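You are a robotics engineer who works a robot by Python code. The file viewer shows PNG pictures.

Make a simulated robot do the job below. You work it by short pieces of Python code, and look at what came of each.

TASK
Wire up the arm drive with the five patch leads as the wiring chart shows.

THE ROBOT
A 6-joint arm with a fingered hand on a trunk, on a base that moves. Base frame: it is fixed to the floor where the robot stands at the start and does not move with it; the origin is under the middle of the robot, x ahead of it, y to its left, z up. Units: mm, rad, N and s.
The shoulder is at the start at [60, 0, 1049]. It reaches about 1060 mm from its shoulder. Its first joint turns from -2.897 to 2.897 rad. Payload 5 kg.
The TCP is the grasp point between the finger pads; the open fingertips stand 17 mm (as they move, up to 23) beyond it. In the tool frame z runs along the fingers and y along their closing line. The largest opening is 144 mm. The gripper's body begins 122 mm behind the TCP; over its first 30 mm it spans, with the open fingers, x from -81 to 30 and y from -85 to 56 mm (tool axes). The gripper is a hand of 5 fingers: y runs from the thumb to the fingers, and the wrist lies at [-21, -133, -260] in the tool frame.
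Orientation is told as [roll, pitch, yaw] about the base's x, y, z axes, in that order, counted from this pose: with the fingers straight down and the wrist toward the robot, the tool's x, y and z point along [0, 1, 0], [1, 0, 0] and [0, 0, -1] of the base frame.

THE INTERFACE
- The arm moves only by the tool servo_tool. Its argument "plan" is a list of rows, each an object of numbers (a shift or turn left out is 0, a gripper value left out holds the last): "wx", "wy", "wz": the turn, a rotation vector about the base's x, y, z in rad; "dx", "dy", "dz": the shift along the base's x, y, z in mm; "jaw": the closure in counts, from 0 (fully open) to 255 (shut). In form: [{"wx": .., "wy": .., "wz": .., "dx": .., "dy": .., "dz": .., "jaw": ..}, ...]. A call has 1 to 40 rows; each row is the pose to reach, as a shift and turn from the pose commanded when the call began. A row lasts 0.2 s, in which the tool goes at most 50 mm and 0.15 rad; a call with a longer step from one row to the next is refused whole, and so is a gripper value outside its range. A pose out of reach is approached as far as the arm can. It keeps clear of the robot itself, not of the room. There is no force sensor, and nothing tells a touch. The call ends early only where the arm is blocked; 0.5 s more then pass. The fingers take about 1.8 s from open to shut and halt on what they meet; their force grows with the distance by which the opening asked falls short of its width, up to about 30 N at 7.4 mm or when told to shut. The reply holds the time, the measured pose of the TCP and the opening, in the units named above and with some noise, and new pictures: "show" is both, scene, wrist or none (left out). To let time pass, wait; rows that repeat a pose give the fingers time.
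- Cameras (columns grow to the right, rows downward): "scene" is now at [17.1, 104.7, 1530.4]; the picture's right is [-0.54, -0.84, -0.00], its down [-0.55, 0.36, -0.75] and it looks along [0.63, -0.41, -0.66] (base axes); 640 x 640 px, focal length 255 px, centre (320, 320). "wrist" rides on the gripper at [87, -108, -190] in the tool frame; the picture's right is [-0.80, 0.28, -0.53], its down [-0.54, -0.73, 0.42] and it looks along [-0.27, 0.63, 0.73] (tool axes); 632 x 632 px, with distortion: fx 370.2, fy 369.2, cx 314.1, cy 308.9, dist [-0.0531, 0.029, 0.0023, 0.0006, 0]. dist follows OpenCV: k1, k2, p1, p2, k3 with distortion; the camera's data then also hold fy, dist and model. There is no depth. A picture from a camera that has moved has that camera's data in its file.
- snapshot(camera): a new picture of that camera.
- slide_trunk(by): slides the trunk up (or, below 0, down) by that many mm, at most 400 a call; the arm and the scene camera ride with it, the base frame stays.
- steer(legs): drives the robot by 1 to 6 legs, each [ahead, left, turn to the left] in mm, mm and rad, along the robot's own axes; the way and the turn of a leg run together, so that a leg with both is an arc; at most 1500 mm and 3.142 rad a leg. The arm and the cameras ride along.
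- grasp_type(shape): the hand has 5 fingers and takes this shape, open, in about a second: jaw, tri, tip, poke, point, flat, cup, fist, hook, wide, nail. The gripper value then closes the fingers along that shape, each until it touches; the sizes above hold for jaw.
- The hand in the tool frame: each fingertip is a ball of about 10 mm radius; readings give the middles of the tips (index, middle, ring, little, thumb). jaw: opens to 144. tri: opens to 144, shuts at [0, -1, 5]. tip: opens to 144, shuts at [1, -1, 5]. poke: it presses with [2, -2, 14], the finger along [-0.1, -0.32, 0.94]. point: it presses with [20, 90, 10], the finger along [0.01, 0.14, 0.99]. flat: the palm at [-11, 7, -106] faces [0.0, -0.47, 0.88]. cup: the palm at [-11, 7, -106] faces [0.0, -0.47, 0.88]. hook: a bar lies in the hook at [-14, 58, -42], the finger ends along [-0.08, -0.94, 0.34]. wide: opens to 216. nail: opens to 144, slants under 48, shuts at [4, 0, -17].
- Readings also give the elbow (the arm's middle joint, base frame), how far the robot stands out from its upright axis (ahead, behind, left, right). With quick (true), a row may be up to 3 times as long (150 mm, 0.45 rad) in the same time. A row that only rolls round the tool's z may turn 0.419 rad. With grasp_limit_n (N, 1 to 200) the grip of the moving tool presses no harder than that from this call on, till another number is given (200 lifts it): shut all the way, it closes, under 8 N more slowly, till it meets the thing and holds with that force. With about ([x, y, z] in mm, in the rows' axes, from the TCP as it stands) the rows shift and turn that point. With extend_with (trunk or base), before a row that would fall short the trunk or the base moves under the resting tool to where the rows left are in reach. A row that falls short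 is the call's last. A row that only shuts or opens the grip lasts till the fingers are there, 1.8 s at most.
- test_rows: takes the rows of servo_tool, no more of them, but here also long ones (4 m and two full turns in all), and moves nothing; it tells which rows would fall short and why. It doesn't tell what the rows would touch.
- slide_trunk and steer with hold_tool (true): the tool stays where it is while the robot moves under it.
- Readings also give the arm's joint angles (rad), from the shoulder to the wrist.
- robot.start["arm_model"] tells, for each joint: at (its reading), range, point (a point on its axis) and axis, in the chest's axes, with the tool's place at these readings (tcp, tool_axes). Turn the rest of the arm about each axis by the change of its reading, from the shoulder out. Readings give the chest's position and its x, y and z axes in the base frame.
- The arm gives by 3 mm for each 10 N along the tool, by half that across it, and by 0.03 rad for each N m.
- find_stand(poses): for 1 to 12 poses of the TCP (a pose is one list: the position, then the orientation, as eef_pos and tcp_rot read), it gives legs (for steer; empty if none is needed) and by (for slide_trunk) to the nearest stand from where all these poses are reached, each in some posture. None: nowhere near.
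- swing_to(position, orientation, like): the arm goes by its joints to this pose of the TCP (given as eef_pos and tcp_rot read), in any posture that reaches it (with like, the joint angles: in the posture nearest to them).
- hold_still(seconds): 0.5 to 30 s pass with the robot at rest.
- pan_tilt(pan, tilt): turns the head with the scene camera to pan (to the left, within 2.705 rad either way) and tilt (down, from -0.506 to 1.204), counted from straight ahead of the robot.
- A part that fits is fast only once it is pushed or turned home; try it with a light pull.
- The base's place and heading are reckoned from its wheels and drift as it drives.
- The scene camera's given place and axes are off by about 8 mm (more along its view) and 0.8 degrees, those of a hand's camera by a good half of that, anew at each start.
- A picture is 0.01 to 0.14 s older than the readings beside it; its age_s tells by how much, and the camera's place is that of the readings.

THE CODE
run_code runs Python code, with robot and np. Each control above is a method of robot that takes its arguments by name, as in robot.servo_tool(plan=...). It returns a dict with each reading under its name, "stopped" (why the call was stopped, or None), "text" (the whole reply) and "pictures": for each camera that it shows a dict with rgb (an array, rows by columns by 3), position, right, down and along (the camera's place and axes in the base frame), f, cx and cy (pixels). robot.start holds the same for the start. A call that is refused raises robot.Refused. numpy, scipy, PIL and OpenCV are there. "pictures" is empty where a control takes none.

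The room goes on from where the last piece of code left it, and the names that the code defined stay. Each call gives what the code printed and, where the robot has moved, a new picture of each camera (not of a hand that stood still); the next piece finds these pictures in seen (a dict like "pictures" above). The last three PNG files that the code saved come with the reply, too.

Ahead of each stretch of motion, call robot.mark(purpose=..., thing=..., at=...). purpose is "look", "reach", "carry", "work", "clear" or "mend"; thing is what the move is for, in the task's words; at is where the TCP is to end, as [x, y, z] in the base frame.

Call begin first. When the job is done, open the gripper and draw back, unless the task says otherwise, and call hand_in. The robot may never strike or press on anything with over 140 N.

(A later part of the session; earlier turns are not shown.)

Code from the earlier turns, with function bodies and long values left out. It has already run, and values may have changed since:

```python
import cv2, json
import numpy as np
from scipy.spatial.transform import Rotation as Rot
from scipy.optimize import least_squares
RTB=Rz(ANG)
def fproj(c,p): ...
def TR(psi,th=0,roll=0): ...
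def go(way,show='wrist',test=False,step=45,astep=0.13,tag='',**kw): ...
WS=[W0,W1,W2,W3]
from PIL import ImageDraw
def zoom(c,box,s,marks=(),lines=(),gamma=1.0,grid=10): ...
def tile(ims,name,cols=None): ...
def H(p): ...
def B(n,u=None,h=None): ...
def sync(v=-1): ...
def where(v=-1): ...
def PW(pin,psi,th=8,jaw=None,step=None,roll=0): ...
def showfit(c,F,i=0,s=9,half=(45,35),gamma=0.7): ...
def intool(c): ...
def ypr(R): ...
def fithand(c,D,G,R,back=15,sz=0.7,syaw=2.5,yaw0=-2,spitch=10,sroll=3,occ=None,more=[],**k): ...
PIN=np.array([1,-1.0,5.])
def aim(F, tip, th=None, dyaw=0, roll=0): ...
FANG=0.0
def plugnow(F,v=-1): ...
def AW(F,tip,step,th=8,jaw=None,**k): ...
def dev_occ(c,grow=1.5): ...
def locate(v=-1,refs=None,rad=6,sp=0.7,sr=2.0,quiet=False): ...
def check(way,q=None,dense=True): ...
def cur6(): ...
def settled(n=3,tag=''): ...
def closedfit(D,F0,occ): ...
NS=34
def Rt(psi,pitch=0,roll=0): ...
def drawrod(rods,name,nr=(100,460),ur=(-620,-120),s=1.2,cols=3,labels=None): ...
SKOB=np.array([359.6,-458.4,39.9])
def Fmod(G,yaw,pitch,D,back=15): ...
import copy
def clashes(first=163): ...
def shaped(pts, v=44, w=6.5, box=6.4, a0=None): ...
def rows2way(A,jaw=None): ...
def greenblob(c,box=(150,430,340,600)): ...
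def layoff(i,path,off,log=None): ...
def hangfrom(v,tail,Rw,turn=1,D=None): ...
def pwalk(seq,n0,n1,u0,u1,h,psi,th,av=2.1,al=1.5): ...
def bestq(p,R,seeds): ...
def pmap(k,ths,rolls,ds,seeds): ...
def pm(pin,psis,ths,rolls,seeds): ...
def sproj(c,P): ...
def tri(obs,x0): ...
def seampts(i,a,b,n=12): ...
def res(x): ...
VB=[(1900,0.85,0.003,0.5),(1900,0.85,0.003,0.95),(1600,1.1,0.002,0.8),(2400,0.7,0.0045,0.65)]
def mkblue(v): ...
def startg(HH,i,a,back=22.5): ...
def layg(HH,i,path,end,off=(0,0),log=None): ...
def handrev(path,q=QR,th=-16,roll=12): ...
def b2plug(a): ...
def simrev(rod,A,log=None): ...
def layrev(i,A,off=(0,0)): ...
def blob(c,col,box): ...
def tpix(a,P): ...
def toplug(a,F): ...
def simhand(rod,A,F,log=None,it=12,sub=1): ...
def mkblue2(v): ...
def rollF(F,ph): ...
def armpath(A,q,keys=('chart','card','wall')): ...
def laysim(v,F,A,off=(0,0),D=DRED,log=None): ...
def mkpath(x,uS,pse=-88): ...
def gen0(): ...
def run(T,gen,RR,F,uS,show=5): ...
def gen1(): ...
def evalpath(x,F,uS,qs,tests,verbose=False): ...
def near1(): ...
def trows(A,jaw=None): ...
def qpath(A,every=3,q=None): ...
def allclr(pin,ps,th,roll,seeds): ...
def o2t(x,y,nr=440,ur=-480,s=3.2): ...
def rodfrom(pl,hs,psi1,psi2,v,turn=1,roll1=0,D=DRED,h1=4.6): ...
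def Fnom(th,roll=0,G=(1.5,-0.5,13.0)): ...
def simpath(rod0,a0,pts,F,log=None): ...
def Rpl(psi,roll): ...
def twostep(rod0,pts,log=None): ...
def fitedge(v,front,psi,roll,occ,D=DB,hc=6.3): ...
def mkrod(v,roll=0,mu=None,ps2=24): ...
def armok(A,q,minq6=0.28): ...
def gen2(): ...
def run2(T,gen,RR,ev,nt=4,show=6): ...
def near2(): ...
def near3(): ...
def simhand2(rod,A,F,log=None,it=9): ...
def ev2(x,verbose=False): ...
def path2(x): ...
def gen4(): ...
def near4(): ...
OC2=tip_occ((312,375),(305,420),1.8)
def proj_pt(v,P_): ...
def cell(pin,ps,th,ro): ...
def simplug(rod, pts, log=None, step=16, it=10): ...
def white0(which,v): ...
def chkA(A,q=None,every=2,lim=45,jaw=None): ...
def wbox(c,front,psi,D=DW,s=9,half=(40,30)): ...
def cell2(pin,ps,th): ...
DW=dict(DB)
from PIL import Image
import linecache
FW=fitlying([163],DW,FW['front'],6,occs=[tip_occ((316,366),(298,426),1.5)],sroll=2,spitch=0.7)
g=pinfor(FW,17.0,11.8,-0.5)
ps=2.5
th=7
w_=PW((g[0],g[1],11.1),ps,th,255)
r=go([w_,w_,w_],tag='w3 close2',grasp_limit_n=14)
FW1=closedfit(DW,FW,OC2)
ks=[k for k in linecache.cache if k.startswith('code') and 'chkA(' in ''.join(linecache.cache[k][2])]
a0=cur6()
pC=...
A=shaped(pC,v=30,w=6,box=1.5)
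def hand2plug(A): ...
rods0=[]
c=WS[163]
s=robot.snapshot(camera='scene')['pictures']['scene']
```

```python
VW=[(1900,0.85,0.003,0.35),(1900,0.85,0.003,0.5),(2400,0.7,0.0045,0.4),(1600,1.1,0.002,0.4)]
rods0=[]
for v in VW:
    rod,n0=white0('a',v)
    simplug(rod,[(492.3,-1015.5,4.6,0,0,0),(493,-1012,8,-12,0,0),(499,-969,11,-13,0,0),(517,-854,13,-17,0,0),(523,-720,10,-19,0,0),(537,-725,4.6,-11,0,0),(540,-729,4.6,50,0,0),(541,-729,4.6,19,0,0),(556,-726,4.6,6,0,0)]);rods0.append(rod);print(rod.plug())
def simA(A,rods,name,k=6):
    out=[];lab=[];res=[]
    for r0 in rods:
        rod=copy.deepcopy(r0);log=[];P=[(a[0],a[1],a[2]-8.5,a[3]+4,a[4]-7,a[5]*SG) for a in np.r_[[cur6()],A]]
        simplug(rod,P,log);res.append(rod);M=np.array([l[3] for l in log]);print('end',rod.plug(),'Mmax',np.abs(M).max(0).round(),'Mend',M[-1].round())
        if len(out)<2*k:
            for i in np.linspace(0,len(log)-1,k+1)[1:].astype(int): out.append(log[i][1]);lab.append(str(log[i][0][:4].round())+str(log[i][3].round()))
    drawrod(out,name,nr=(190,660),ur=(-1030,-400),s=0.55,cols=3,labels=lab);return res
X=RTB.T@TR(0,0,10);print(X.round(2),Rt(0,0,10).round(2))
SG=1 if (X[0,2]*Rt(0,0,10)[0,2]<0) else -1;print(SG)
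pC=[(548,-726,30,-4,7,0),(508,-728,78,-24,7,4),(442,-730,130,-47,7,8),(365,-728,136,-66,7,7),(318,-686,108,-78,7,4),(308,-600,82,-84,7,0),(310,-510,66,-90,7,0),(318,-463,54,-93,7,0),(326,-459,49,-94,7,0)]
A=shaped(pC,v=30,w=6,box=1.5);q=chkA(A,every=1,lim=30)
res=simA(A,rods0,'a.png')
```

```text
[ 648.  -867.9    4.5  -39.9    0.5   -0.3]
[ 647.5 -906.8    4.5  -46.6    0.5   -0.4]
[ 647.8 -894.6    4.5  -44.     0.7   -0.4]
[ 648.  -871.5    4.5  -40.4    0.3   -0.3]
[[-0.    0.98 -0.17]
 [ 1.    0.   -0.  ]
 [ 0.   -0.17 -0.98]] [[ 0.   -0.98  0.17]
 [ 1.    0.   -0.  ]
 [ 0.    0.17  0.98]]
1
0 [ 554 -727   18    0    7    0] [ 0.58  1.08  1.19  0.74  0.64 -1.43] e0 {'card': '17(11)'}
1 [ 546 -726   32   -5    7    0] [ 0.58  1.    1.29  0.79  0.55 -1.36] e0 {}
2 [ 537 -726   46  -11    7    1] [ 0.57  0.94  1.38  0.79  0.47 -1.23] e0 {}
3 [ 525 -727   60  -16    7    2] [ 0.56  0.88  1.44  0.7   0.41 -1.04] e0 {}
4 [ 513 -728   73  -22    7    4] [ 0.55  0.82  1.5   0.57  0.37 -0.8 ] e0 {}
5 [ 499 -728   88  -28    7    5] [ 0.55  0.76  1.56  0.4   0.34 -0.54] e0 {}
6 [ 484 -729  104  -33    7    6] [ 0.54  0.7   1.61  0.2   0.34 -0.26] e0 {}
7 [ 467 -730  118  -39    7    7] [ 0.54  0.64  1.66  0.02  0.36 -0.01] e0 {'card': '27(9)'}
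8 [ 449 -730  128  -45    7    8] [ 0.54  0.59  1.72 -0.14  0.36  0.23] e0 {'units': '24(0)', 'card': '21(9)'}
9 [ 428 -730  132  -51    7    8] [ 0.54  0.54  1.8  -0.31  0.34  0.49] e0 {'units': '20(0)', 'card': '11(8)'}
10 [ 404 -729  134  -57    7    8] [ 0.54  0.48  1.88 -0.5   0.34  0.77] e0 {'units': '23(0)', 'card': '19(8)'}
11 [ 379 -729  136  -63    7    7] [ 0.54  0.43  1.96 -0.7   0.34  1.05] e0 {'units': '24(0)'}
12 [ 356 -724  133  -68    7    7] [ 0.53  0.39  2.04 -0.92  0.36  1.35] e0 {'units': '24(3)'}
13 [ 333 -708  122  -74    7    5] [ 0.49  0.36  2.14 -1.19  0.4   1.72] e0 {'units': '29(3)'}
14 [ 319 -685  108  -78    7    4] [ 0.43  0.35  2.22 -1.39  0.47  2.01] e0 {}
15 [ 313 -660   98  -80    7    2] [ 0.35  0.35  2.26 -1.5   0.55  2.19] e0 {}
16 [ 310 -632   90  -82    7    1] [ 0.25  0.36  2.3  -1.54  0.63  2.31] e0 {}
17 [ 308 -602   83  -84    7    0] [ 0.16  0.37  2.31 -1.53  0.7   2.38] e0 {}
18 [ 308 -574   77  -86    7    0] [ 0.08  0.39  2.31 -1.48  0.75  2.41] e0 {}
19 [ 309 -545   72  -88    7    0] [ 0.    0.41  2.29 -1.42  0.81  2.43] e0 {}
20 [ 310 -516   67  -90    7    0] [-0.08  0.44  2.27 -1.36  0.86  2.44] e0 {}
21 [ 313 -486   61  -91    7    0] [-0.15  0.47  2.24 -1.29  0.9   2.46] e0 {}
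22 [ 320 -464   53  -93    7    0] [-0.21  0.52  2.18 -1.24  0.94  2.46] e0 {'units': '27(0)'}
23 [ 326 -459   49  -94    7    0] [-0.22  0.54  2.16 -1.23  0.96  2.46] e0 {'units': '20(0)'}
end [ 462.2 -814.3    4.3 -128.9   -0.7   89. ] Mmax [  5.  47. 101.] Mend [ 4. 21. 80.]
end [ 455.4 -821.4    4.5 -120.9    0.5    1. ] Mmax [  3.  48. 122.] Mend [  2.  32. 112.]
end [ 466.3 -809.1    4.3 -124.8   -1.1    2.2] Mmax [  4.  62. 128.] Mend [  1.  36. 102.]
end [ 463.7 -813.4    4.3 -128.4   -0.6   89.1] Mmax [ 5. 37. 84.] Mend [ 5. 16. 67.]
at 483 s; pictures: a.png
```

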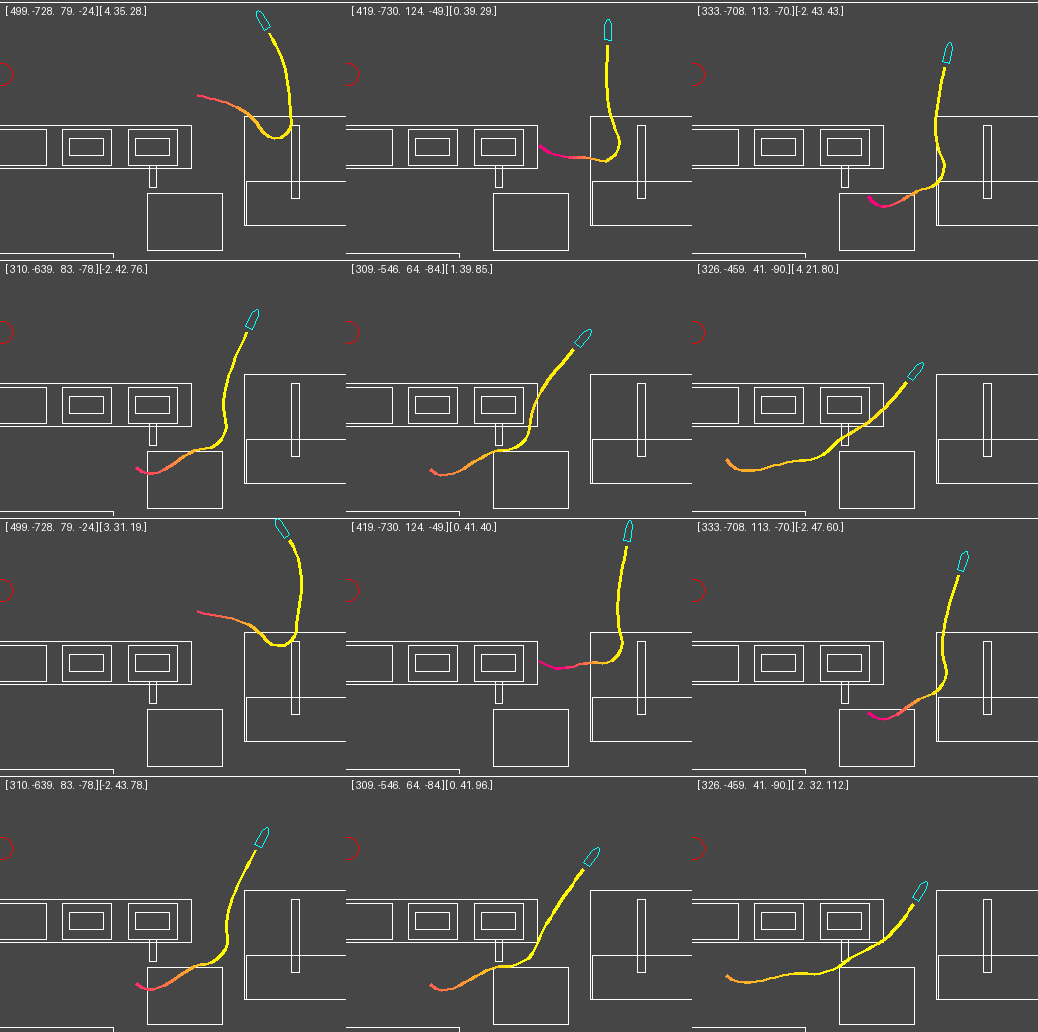

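```python
pC=[(548,-726,30,-4,7,0),(510,-724,80,-24,7,4),(444,-718,136,-47,7,8),(368,-718,142,-66,7,7),(320,-680,112,-78,7,4),(307,-600,84,-84,7,0),(308,-510,66,-90,7,0),(317,-463,54,-93,7,0),(325,-459,49.5,-94,7,0)]
A=shaped(pC,v=33,w=6,box=1.5);q=chkA(A,every=1,lim=32);print(trows(A))
print(aim(FW1,(352.5,SKOB[1],SKOB[2]),th=6.5)[2:], H(aim(FW1,(352.5,SKOB[1],SKOB[2]),th=6.5)[0]+aim(FW1,(352.5,SKOB[1],SKOB[2]),th=6.5)[1]@PIN), FANG)
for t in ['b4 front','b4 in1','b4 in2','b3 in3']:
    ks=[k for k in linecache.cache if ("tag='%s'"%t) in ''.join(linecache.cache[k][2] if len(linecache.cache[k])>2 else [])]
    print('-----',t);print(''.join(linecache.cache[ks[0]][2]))
```

```text
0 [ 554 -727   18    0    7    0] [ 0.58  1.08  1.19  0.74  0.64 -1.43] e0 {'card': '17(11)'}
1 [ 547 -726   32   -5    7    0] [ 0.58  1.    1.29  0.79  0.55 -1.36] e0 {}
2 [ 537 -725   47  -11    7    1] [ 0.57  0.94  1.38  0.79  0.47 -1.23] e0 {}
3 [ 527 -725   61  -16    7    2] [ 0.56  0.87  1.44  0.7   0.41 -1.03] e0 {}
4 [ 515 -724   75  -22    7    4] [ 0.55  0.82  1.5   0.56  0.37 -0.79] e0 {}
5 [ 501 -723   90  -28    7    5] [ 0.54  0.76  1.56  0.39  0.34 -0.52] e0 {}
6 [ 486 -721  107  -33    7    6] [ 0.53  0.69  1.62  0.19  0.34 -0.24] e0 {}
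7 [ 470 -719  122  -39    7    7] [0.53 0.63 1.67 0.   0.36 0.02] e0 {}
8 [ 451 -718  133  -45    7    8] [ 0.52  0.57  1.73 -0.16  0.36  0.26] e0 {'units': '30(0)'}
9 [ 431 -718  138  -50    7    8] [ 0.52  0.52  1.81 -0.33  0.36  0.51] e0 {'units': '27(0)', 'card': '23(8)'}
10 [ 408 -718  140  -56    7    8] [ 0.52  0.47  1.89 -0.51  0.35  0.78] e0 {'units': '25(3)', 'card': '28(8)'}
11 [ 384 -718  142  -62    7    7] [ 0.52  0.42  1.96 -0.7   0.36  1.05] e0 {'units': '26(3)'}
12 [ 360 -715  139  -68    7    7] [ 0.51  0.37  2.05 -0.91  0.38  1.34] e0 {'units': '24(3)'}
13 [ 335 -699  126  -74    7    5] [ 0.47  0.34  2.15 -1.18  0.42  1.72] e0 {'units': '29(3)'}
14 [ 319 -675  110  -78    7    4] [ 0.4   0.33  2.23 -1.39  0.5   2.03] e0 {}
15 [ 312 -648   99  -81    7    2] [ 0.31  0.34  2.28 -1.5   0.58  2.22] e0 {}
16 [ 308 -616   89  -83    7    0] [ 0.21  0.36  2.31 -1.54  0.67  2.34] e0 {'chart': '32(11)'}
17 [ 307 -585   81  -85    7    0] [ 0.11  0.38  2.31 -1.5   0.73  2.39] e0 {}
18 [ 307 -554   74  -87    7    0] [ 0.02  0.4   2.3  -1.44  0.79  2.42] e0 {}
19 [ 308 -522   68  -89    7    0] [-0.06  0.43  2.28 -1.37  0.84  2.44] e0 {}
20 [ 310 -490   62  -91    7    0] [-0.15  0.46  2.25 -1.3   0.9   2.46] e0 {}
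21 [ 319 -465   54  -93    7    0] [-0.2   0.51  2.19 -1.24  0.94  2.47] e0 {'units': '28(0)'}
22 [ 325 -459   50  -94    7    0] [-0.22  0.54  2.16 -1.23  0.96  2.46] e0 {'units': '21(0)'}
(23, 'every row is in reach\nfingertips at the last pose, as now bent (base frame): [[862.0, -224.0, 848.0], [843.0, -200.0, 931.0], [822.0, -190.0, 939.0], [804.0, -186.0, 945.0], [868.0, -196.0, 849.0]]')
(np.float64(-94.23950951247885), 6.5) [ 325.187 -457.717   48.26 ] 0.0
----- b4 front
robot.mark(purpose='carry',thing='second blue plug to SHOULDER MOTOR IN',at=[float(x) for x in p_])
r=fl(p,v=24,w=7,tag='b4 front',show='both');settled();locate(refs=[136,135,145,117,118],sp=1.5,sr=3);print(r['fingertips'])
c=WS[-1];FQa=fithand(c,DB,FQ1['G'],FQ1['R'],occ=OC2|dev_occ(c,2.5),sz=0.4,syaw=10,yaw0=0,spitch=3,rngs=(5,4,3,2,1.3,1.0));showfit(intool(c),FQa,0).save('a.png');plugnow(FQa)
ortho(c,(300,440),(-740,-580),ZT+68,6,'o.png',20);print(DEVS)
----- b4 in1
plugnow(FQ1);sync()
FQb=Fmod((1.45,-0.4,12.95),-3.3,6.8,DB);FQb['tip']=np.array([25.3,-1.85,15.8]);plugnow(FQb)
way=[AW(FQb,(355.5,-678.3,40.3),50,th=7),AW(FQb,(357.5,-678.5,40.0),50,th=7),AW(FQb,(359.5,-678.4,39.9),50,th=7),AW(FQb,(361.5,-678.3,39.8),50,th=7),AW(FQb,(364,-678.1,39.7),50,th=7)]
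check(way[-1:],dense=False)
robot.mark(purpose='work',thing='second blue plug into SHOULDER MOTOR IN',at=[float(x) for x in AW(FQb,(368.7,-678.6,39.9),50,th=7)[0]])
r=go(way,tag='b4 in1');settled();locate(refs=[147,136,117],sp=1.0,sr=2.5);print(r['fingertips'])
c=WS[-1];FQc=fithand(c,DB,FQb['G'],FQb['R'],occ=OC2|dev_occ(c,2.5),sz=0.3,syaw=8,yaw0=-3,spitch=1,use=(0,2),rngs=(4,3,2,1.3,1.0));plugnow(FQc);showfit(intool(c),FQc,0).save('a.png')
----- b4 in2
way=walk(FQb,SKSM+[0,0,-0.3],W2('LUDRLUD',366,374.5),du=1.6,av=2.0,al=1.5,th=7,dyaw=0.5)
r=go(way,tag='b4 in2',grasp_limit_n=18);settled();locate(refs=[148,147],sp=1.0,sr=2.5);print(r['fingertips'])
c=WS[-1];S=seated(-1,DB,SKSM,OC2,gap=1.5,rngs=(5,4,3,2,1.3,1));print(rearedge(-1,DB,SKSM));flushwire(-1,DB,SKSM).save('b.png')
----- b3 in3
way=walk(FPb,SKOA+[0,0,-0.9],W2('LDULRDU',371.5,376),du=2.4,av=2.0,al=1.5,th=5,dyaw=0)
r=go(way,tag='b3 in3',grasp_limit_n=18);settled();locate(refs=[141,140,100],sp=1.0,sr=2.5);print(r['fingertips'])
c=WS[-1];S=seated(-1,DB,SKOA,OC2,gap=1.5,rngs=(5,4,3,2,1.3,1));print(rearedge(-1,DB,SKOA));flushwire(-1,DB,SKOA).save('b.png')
at 483 s; pictures: scene, wrist
```

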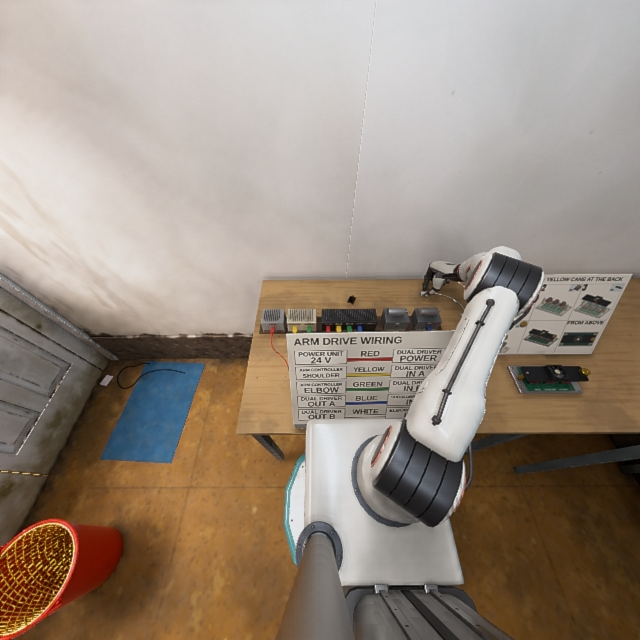

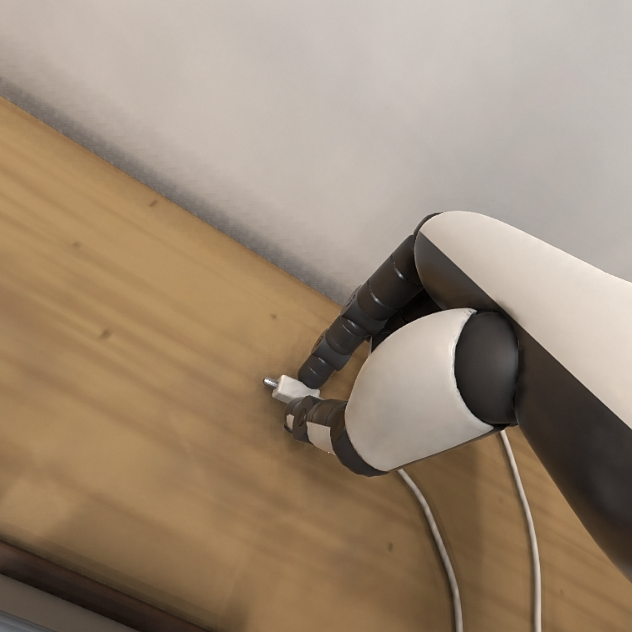

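```python
pC[-1]=(323.5,-458.5,49.5,-94,7,0);pC[-2]=(316,-463,54,-93,7,0)
A=shaped(pC,v=33,w=6,box=1.5);way=rows2way(A)
robot.mark(purpose='carry',thing='first white plug to DUAL DRIVER OUT B',at=[float(x) for x in way[-1][0]])
r=go(way,astep=0.15,tag='w3 front',show='both');settled();locate(refs=[138,139,140,130,100],sp=1.5,sr=3);print(r['fingertips'])
c=WS[-1];Image.fromarray(c['rgb'][330:470,230:370]).resize((840,840),Image.BICUBIC).save('a.png')
```

```text
t 488.5 T [ 322.6 -458.3   53.3] err [ 1.   0.9 -1. ] [-7.  9.  3.] w 9.4 q [-0.225, 0.545, 0.0, 2.145, -1.225, 0.974, 2.452]
W 166
settled after 1 d 0.0034
locate 166 specks 10 obs 105 med 0.7 dp [-0.541  0.064  0.427 -0.584 -0.698  0.072] sd [0.111 0.096 0.216 0.665 1.187 0.365]
pin [ 325.18 -458.61   48.41] psi -93.91 th 6.81 roll 0.52
[[1.8, 12.9, 5.2], [-11.6, -3.3, -82.8], [-35.9, -6.3, -93.4], [-52.5, -6.6, -100.2], [0.6, -14.7, 4.0]]
at 489 s; pictures: scene, wrist, a.png
```

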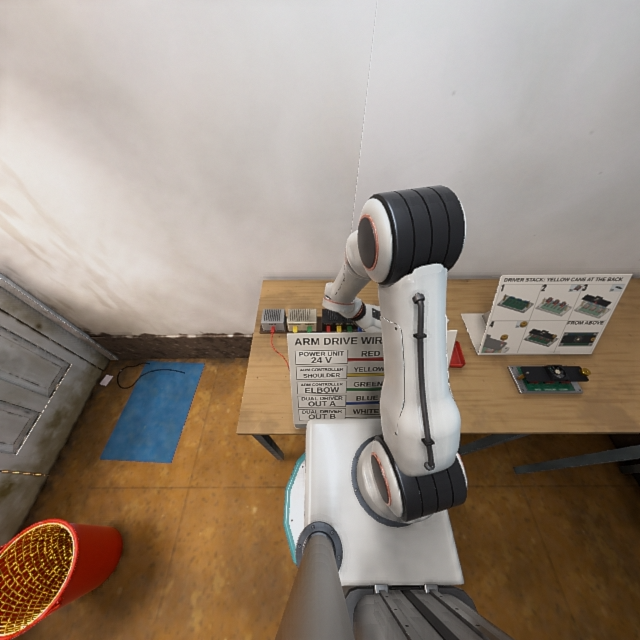

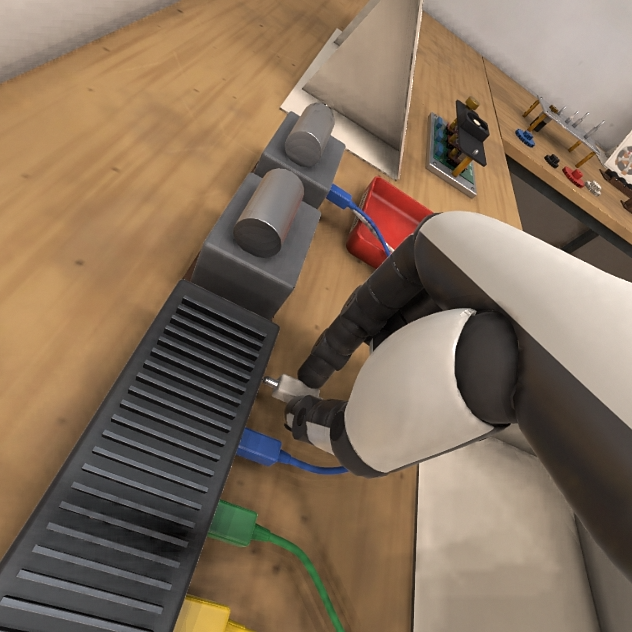

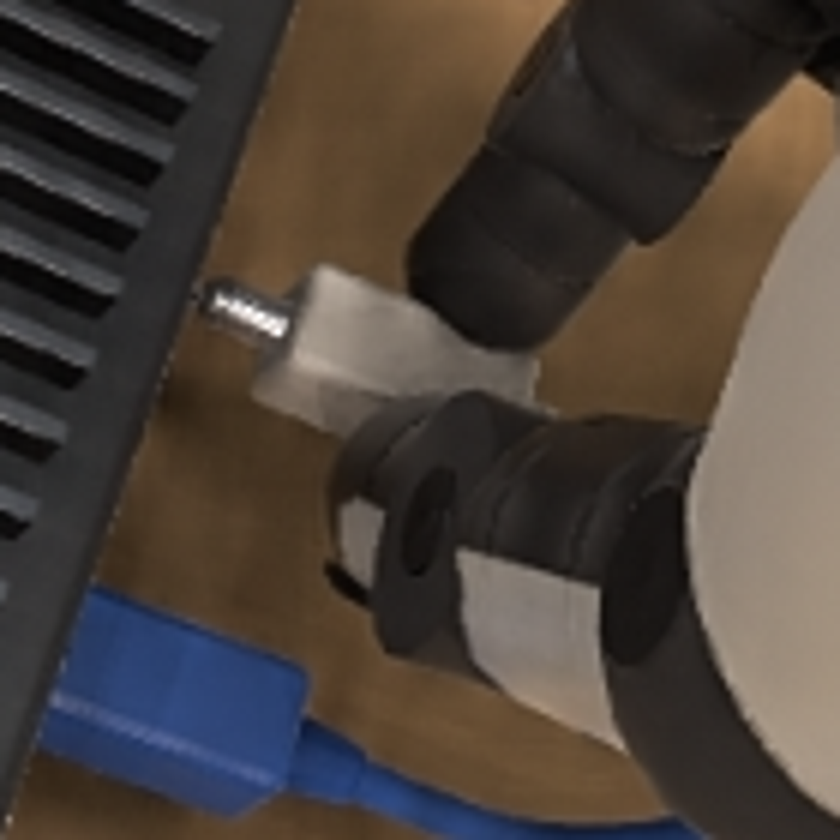

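```python
c=WS[-1];FWa=fithand(c,DW,FW1['G'],FW1['R'],occ=OC2|dev_occ(c,2.5),sz=0.4,syaw=10,yaw0=0,spitch=3,rngs=(5,4,3,2,1.3,1.0));showfit(intool(c),FWa,0).save('a.png');plugnow(FWa);plugnow(FW1)
zoom(c,(260,80,460,300),4.5,grid=50).save('b.png')
s=r['pictures']['scene'];Image.fromarray(s['rgb'][260:400,330:520]).resize((1140,840),Image.BICUBIC).save('c.png')
```

```text
G [ 1.4   0.93 13.92] tip [25.02 -2.57 17.2 ] ypr [-8.3  7.9  2.4] sd [0.27 0.43 0.83 2.12 2.76 1.86] cost 16/46
tip [ 350.52 -458.85   39.13] heading left 4.4 pitch up -1.2 roll 2.0
tip [ 352.54 -459.21   40.19] heading left 0.3 pitch up 0.9 roll 1.2
at 489 s; pictures: a.png, b.png, c.png
```

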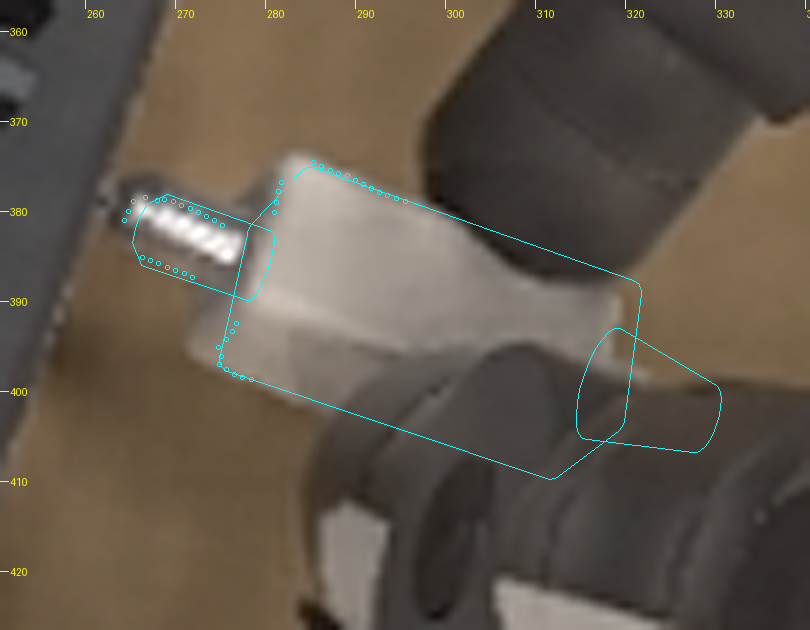

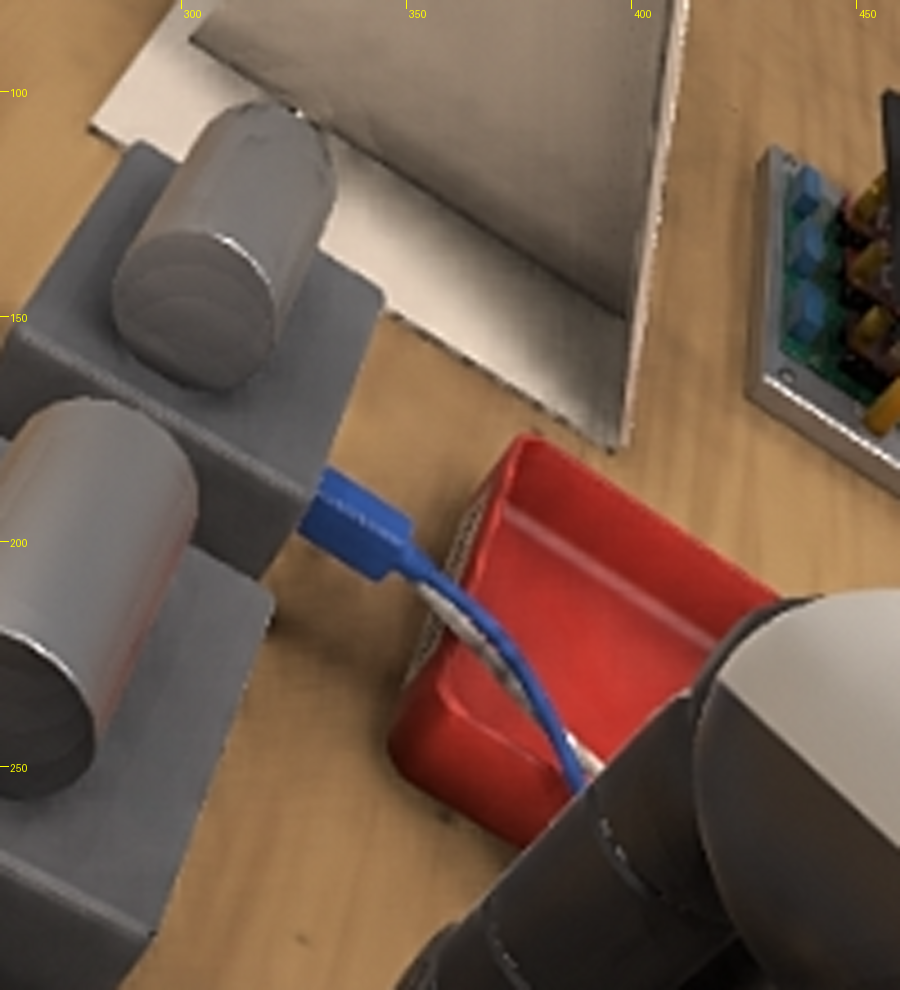

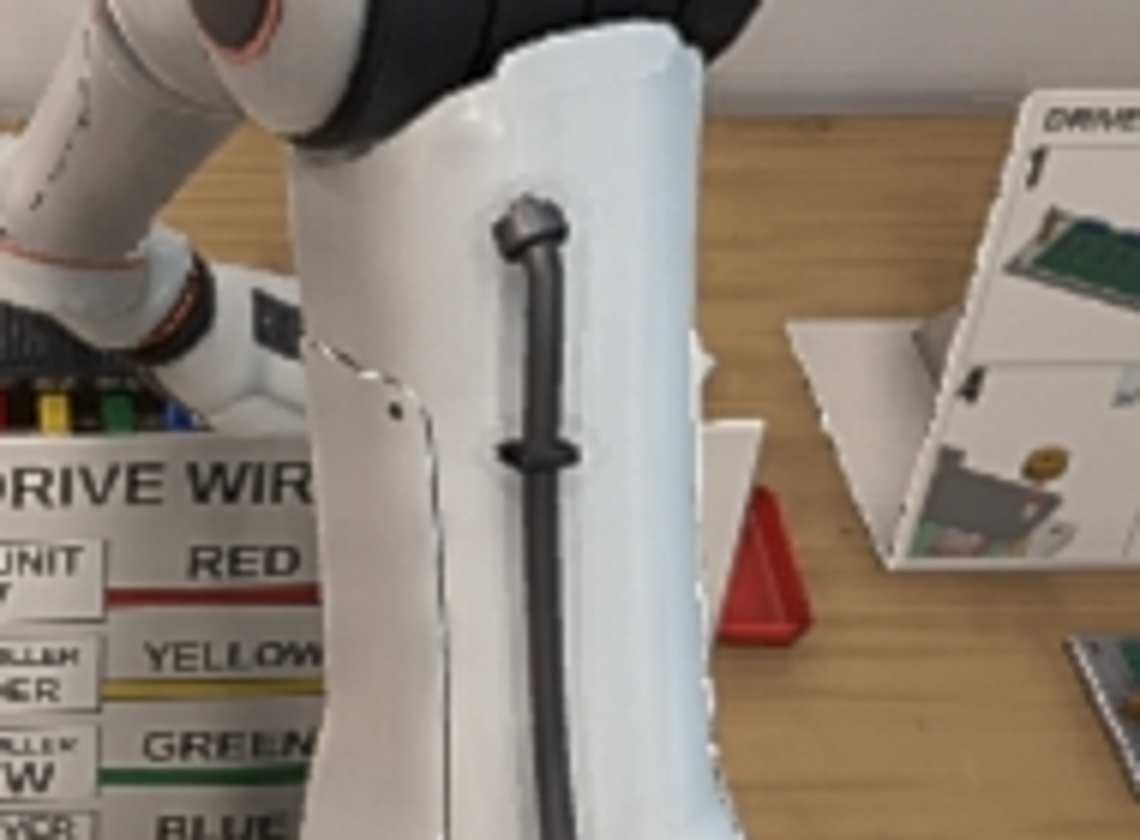

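```python
c=WS[-1];showfit(intool(c),FW1,None).save('b.png')
def corner_shift(a,b,box=(268,370,296,400)):
    f=lambda c:cv2.GaussianBlur(c['rgb'][...,2].astype(np.float32),(0,0),0.7)
    A_=f(a)[box[1]:box[3],box[0]:box[2]];B_=f(b)[box[1]-5:box[3]+5,box[0]-5:box[2]+5]
    s=4;m=cv2.matchTemplate(cv2.resize(B_,None,fx=s,fy=s,interpolation=cv2.INTER_CUBIC),cv2.resize(A_,None,fx=s,fy=s,interpolation=cv2.INTER_CUBIC),cv2.TM_CCOEFF_NORMED);_,mx,_,l=cv2.minMaxLoc(m);return np.array(l)/s-5,round(mx,2)
print(corner_shift(WS[165],WS[166]),corner_shift(WS[165],WS[166],(305,384,324,396)))
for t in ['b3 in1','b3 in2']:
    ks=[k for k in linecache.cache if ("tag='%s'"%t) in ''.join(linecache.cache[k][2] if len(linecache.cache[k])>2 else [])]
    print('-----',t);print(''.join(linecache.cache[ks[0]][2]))
for v in (139,140,141,142,143,144,147,148,149,150): print(v,WS[v]['tag'],end=' ');where(v)
```

```text
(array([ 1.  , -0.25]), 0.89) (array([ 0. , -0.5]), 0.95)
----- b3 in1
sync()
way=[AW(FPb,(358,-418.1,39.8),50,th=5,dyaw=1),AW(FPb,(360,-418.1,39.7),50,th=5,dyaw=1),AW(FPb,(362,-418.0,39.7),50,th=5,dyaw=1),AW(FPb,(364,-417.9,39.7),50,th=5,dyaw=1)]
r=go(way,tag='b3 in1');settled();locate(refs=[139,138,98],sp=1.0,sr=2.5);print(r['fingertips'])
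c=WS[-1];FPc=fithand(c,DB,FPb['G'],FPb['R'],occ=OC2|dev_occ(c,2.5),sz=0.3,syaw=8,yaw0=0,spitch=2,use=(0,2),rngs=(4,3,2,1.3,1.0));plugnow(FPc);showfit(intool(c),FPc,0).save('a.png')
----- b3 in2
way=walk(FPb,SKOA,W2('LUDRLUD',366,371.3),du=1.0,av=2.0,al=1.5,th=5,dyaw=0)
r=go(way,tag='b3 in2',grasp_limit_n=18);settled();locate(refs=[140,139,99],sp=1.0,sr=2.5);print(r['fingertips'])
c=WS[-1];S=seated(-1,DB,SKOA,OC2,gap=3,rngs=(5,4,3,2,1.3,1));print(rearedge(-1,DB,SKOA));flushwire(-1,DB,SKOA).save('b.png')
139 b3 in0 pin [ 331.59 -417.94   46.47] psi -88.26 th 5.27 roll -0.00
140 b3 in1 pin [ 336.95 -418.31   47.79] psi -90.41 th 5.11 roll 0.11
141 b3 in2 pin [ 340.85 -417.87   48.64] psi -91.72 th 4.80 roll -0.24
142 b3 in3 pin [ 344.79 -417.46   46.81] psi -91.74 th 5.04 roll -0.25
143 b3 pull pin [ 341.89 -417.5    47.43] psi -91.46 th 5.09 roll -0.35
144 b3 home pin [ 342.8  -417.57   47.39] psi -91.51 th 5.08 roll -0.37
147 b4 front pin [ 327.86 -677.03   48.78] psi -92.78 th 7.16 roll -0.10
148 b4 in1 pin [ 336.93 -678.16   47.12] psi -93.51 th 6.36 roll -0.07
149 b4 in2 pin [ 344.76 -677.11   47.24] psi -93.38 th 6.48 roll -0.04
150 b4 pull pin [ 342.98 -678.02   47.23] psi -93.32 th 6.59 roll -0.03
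at 489 s; pictures: b.png
```

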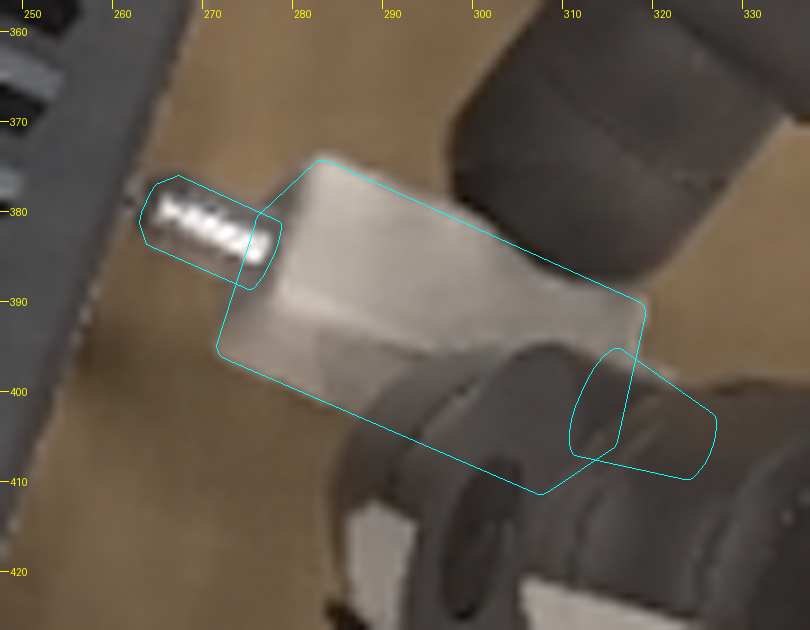

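```python
sync()
FWb=Fmod((3.2,-0.4,13.7),-4.0,6.6,DW);FWb['tip']=np.array([27.15,-2.1,16.4]);plugnow(FWb)
u0=SKOB[1]
way=[AW(FWb,(355.5,u0+0.3,40.0),50,th=6.8),AW(FWb,(357.5,u0+0.3,39.8),50,th=6.8),AW(FWb,(359.5,u0+0.4,39.7),50,th=6.8),AW(FWb,(361.5,u0+0.4,39.6),50,th=6.8),AW(FWb,(364,u0+0.5,39.6),50,th=6.8)]
check(way[-1:],dense=False)
robot.mark(purpose='work',thing='first white plug into DUAL DRIVER OUT B',at=[float(x) for x in AW(FWb,(368.7,u0,39.9),50,th=6.8)[0]])
r=go(way,tag='w3 in1');settled();locate(refs=[166,140,139],sp=1.0,sr=2.5);print(r['fingertips'])
c=WS[-1];plugnow(FWb);showfit(intool(c),FWb,None).save('a.png');print(corner_shift(WS[166],c,(278,368,298,400)),corner_shift(WS[166],c,(305,384,324,396)))
```

```text
tip [ 352.51 -459.45   40.18] heading left 0.1 pitch up 0.2 roll -1.0
[ 337. -457.   48.] [-0.21  0.56  0.    2.12 -1.21  0.97  2.44] err 0 {'units': '9(0)'}
t 489.8 T [ 331.5 -459.2   51.8] err [-3.6 -0.6 -0.9] [0. 8. 1.] w 10.0 q [-0.215, 0.56, 0.0, 2.112, -1.21, 0.977, 2.421]
W 167
settled after 2 d 0.0091
locate 167 specks 9 obs 107 med 0.7 dp [-1.201  0.137  0.111  1.096 -1.425 -0.567] sd [0.066 0.076 0.173 0.544 0.853 0.339]
pin [ 334.54 -458.48   47.55] psi -93.98 th 6.61 roll 0.10
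[[2.4, 11.8, 4.5], [-11.6, -3.3, -82.8], [-35.9, -6.3, -93.4], [-52.5, -6.6, -100.2], [0.3, -14.4, 2.8]]
tip [ 361.84 -459.29   39.23] heading left -0.0 pitch up -0.0 roll -0.6
(array([ 2.  , -0.25]), 0.95) (array([-4.25, -1.  ]), 0.81)
at 490 s; pictures: scene, wrist, a.png
```

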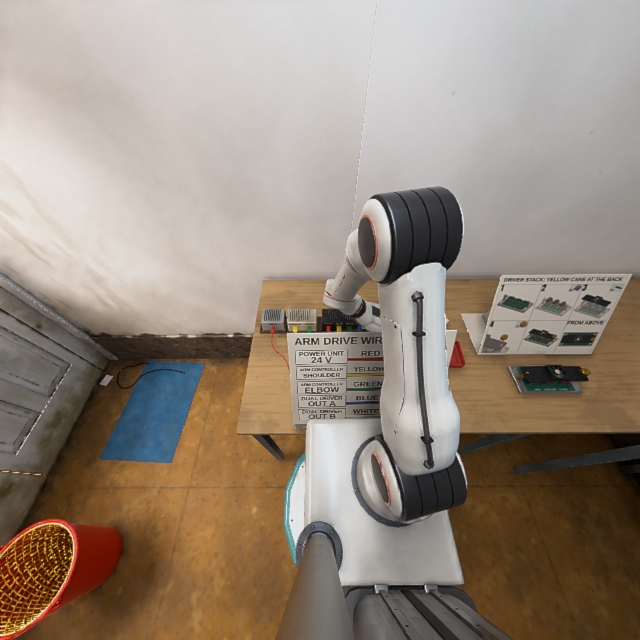

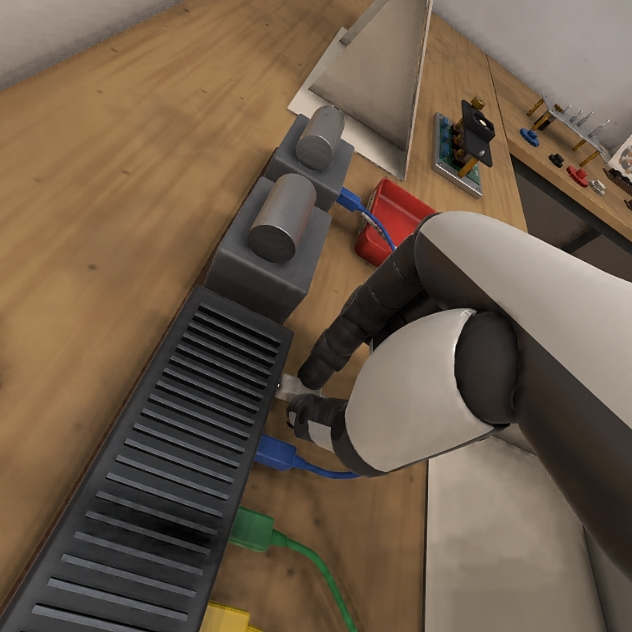

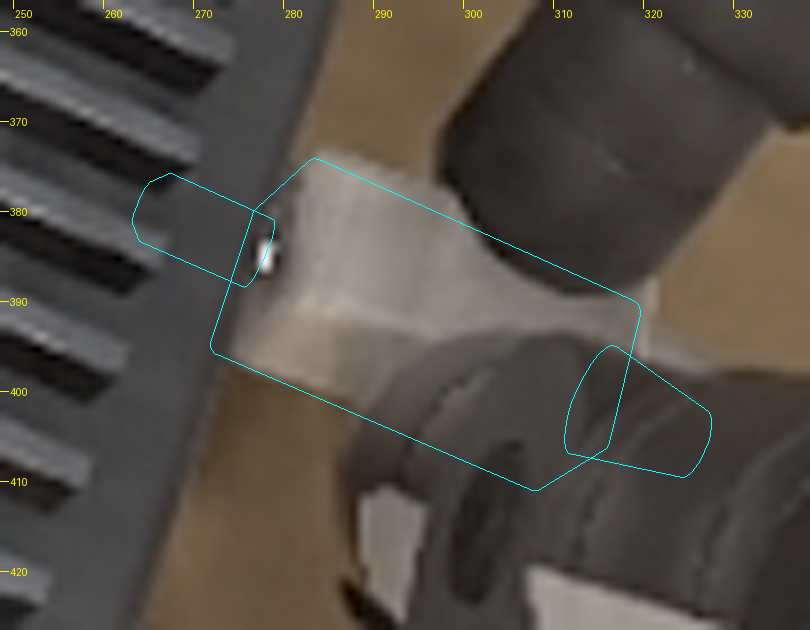

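```python
c=WS[-1]
ims=[zoom(intool(WS[i]),(262,362,342,422),6,gamma=0.7,grid=10) for i in (165,166,167,140,148,141)]
tile(ims,'b.png',cols=2)
```

```text
at 490 s; pictures: b.png
```

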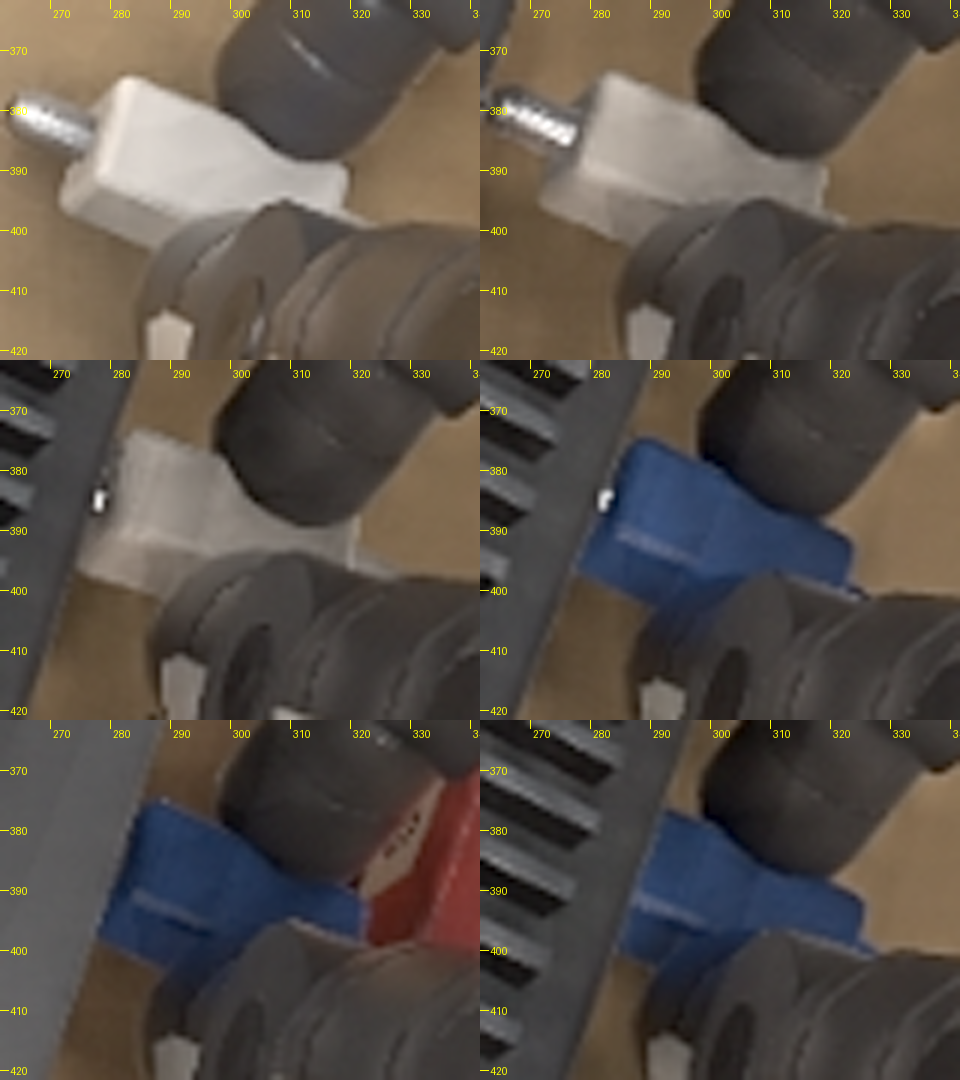

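```python
ims=[robot.snapshot(camera='wrist')['pictures']['wrist']['rgb'].astype(np.float32) for k in range(12)]
print([round(float(np.abs(m/m.mean()-ims[0]/ims[0].mean())[370:405,275:325].mean()),4) for m in ims])
av=np.mean(ims,0);WS[-1]['rgb']=av.round().astype(np.uint8)
def big(a,box,s,lo,hi,ch=2,grid=10,lines=()):
    g=a[box[1]:box[3],box[0]:box[2],ch].astype(np.float32);g=cv2.resize(g,None,fx=s,fy=s,interpolation=cv2.INTER_CUBIC);g=np.clip((g-lo)/(hi-lo),0,1)*255
    im=Image.fromarray(g.astype(np.uint8)).convert('RGB');d=ImageDraw.Draw(im);f=lambda x,y:((x-box[0]+0.5)*s,(y-box[1]+0.5)*s)
    for x in range(-(-box[0]//grid)*grid,box[2],grid):
        d.text((f(x,0)[0]+2,2),str(x),fill='yellow')
        for y in range(-(-box[1]//grid)*grid,box[3],grid): X,Y=f(x,y);d.line([(X-3,Y),(X+3,Y)],fill='yellow');d.line([(X,Y-3),(X,Y+3)],fill='yellow')
    for y in range(-(-box[1]//grid)*grid,box[3],grid): d.text((2,f(0,y)[1]),str(y),fill='yellow')
    for L in lines: d.line([f(*p) for p in L],fill='cyan')
    return im
big(av,(262,365,335,410),15,20,130).save('a.png');big(WS[166]['rgb'],(262,365,335,410),15,20,170).save('b.png')
```

```text
[0.0, 0.0089, 0.0086, 0.0094, 0.0107, 0.0097, 0.009, 0.0093, 0.0096, 0.0089, 0.0097, 0.0115]
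at 490 s; pictures: a.png, b.png
```

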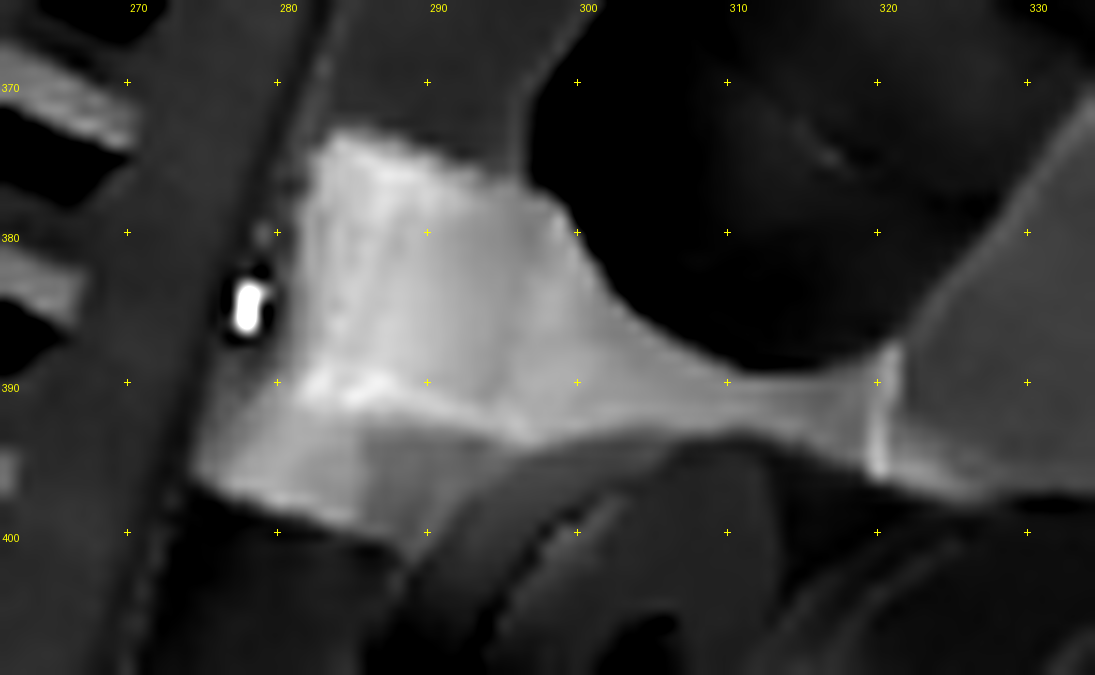

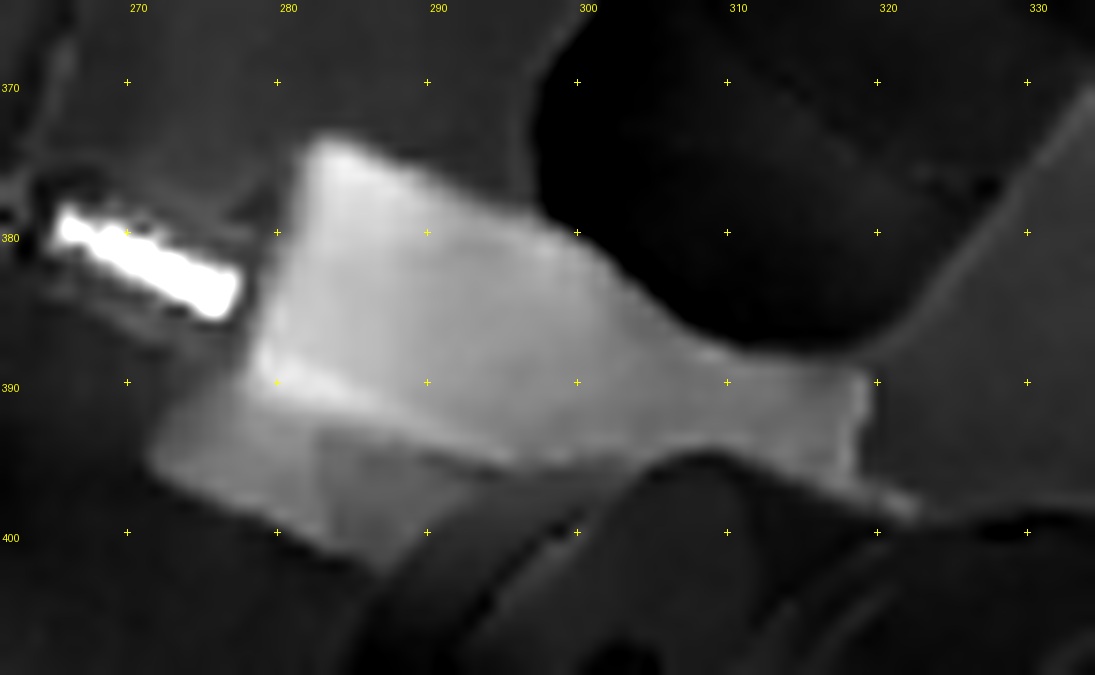

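```python
def relfit(F0,ca,cb,pts,lines,sp=(3,3,2),sr=(6,6,10),tipc=None):
    # pts: (local point, uv_a, uv_b); lines: (local A, local B, uv_a, uv_b)
    ca,cb=intool(ca),intool(cb);P=lambda c,p,R,X:fproj(c,np.atleast_2d(X)@R.T+p)
    def ld(c,p,R,A,B_,uv):
        a,b=P(c,p,R,np.array([A,B_],float));t=(b-a)/np.linalg.norm(b-a);return (np.array(uv)-a)@np.array([-t[1],t[0]])
    def un(x): return F0['p']+x[:3],F0['R']@Rot.from_rotvec(np.radians(x[3:])).as_matrix()
    def f(x):
        p,R=un(x);o=[]
        for X,ua,ub in pts: o+=list(((np.array(ub)-P(cb,p,R,X)[0])-(np.array(ua)-P(ca,F0['p'],F0['R'],X)[0]))/0.4)
        for A,B_,ua,ub in lines: o.append((ld(cb,p,R,A,B_,ub)-ld(ca,F0['p'],F0['R'],A,B_,ua))/0.3)
        if tipc is not None: o.append(((p+F0['D']['l']*R[:,0])[2]-tipc[0])/tipc[1])
        return np.r_[o,x[:3]/sp,x[3:]/sr]
    s=least_squares(f,np.zeros(6));p,R=un(s.x);sd=np.sqrt(np.diag(np.linalg.inv(s.jac.T@s.jac)))
    F=dict(D=F0['D'],p=p,R=R,G=p-15*R[:,0],tip=p+F0['D']['l']*R[:,0]);print('x',s.x.round(2),'sd',sd.round(2),'cost %.1f'%(2*s.cost),'G',F['G'].round(2),'tip',F['tip'].round(2),'ypr',ypr(R).round(1));return F
print(FWb['R'].round(2))
sy=np.sign(FWb['R'][1,1]);sz=-np.sign(FWb['R'][2,2])
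L=lambda x,y,z:(x,sy*y,sz*z)   # y toward the index, z up
pts=[(L(-0.3,5.7,5.7),(283.0,373.5),(284.0,373.2)),(L(-0.3,-5.7,5.7),(278.7,389.3),(281.5,390.2)),(L(-0.3,-5.7,-5.7),(271.4,395.3),(274.4,396.0)),(L(1,-0.5,2.3),(276.3,384.2),(278,385))]
lines=[(L(0,-6,-6),L(-27,-6,-6),(287.2,402.6),(288.8,401.0)),(L(0,6,6),L(-27,6,6),(296.8,378.6),(296.2,376.5)),(L(-27.4,6,6),L(-27.4,-6,6),(319.4,389.8),(321.7,387.8)),(L(-27.4,6,6),L(-27.4,-6,6),(318.4,396.5),(320.8,395.8)),(L(0,-6,6),L(-27,-6,6),(294.8,395.0),(296.8,393.8)),(L(-27.4,3,3),L(-36,1.9,1.9),(321.5,397.2),(323.5,394.5))]
for tc in (None,(16.4,0.3),(15.7,0.3),(17.5,0.3)):
    FWc=relfit(FWb,WS[166],WS[167],pts,lines,tipc=tc);plugnow(FWc)
```

```text
[[ 0.99 -0.07  0.11]
 [-0.07 -1.   -0.01]
 [ 0.11  0.   -0.99]]
x [-1.19  0.27 -0.62 -0.36  1.04  3.69] sd [0.52 0.68 1.27 1.04 1.25 0.73] cost 12.1 G [ 2.14  0.83 12.81] tip [25.81 -2.38 16.01] ypr [-7.7  7.7 -0.9]
tip [ 360.49 -458.92   39.46] heading left 3.7 pitch up -1.1 roll -0.9
x [-1.32  0.45 -0.29 -0.35  1.27  3.58] sd [0.17 0.21 0.3  1.04 0.93 0.62] cost 12.2 G [ 2.01  0.98 13.09] tip [25.67 -2.18 16.38] ypr [-7.5  7.9 -0.9]
tip [ 360.38 -459.11   39.08] heading left 3.6 pitch up -1.3 roll -0.9
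x [-1.08  0.13 -0.89 -0.37  0.86  3.77] sd [0.17 0.21 0.3  1.04 0.91 0.61] cost 12.1 G [ 2.25  0.71 12.59] tip [25.92 -2.53 15.71] ypr [-7.7  7.5 -0.9]
tip [ 360.58 -458.77   39.77] heading left 3.8 pitch up -0.9 roll -0.9
x [-1.71  0.96  0.66 -0.32  1.91  3.28] sd [0.17 0.21 0.3  1.05 0.95 0.63] cost 13.2 G [ 1.64  1.41 13.87] tip [25.28 -1.63 17.43] ypr [-7.2  8.6 -1. ]
tip [ 360.07 -459.64   37.99] heading left 3.3 pitch up -2.0 roll -0.8
at 490 s; pictures: none, as the robot has not moved
```

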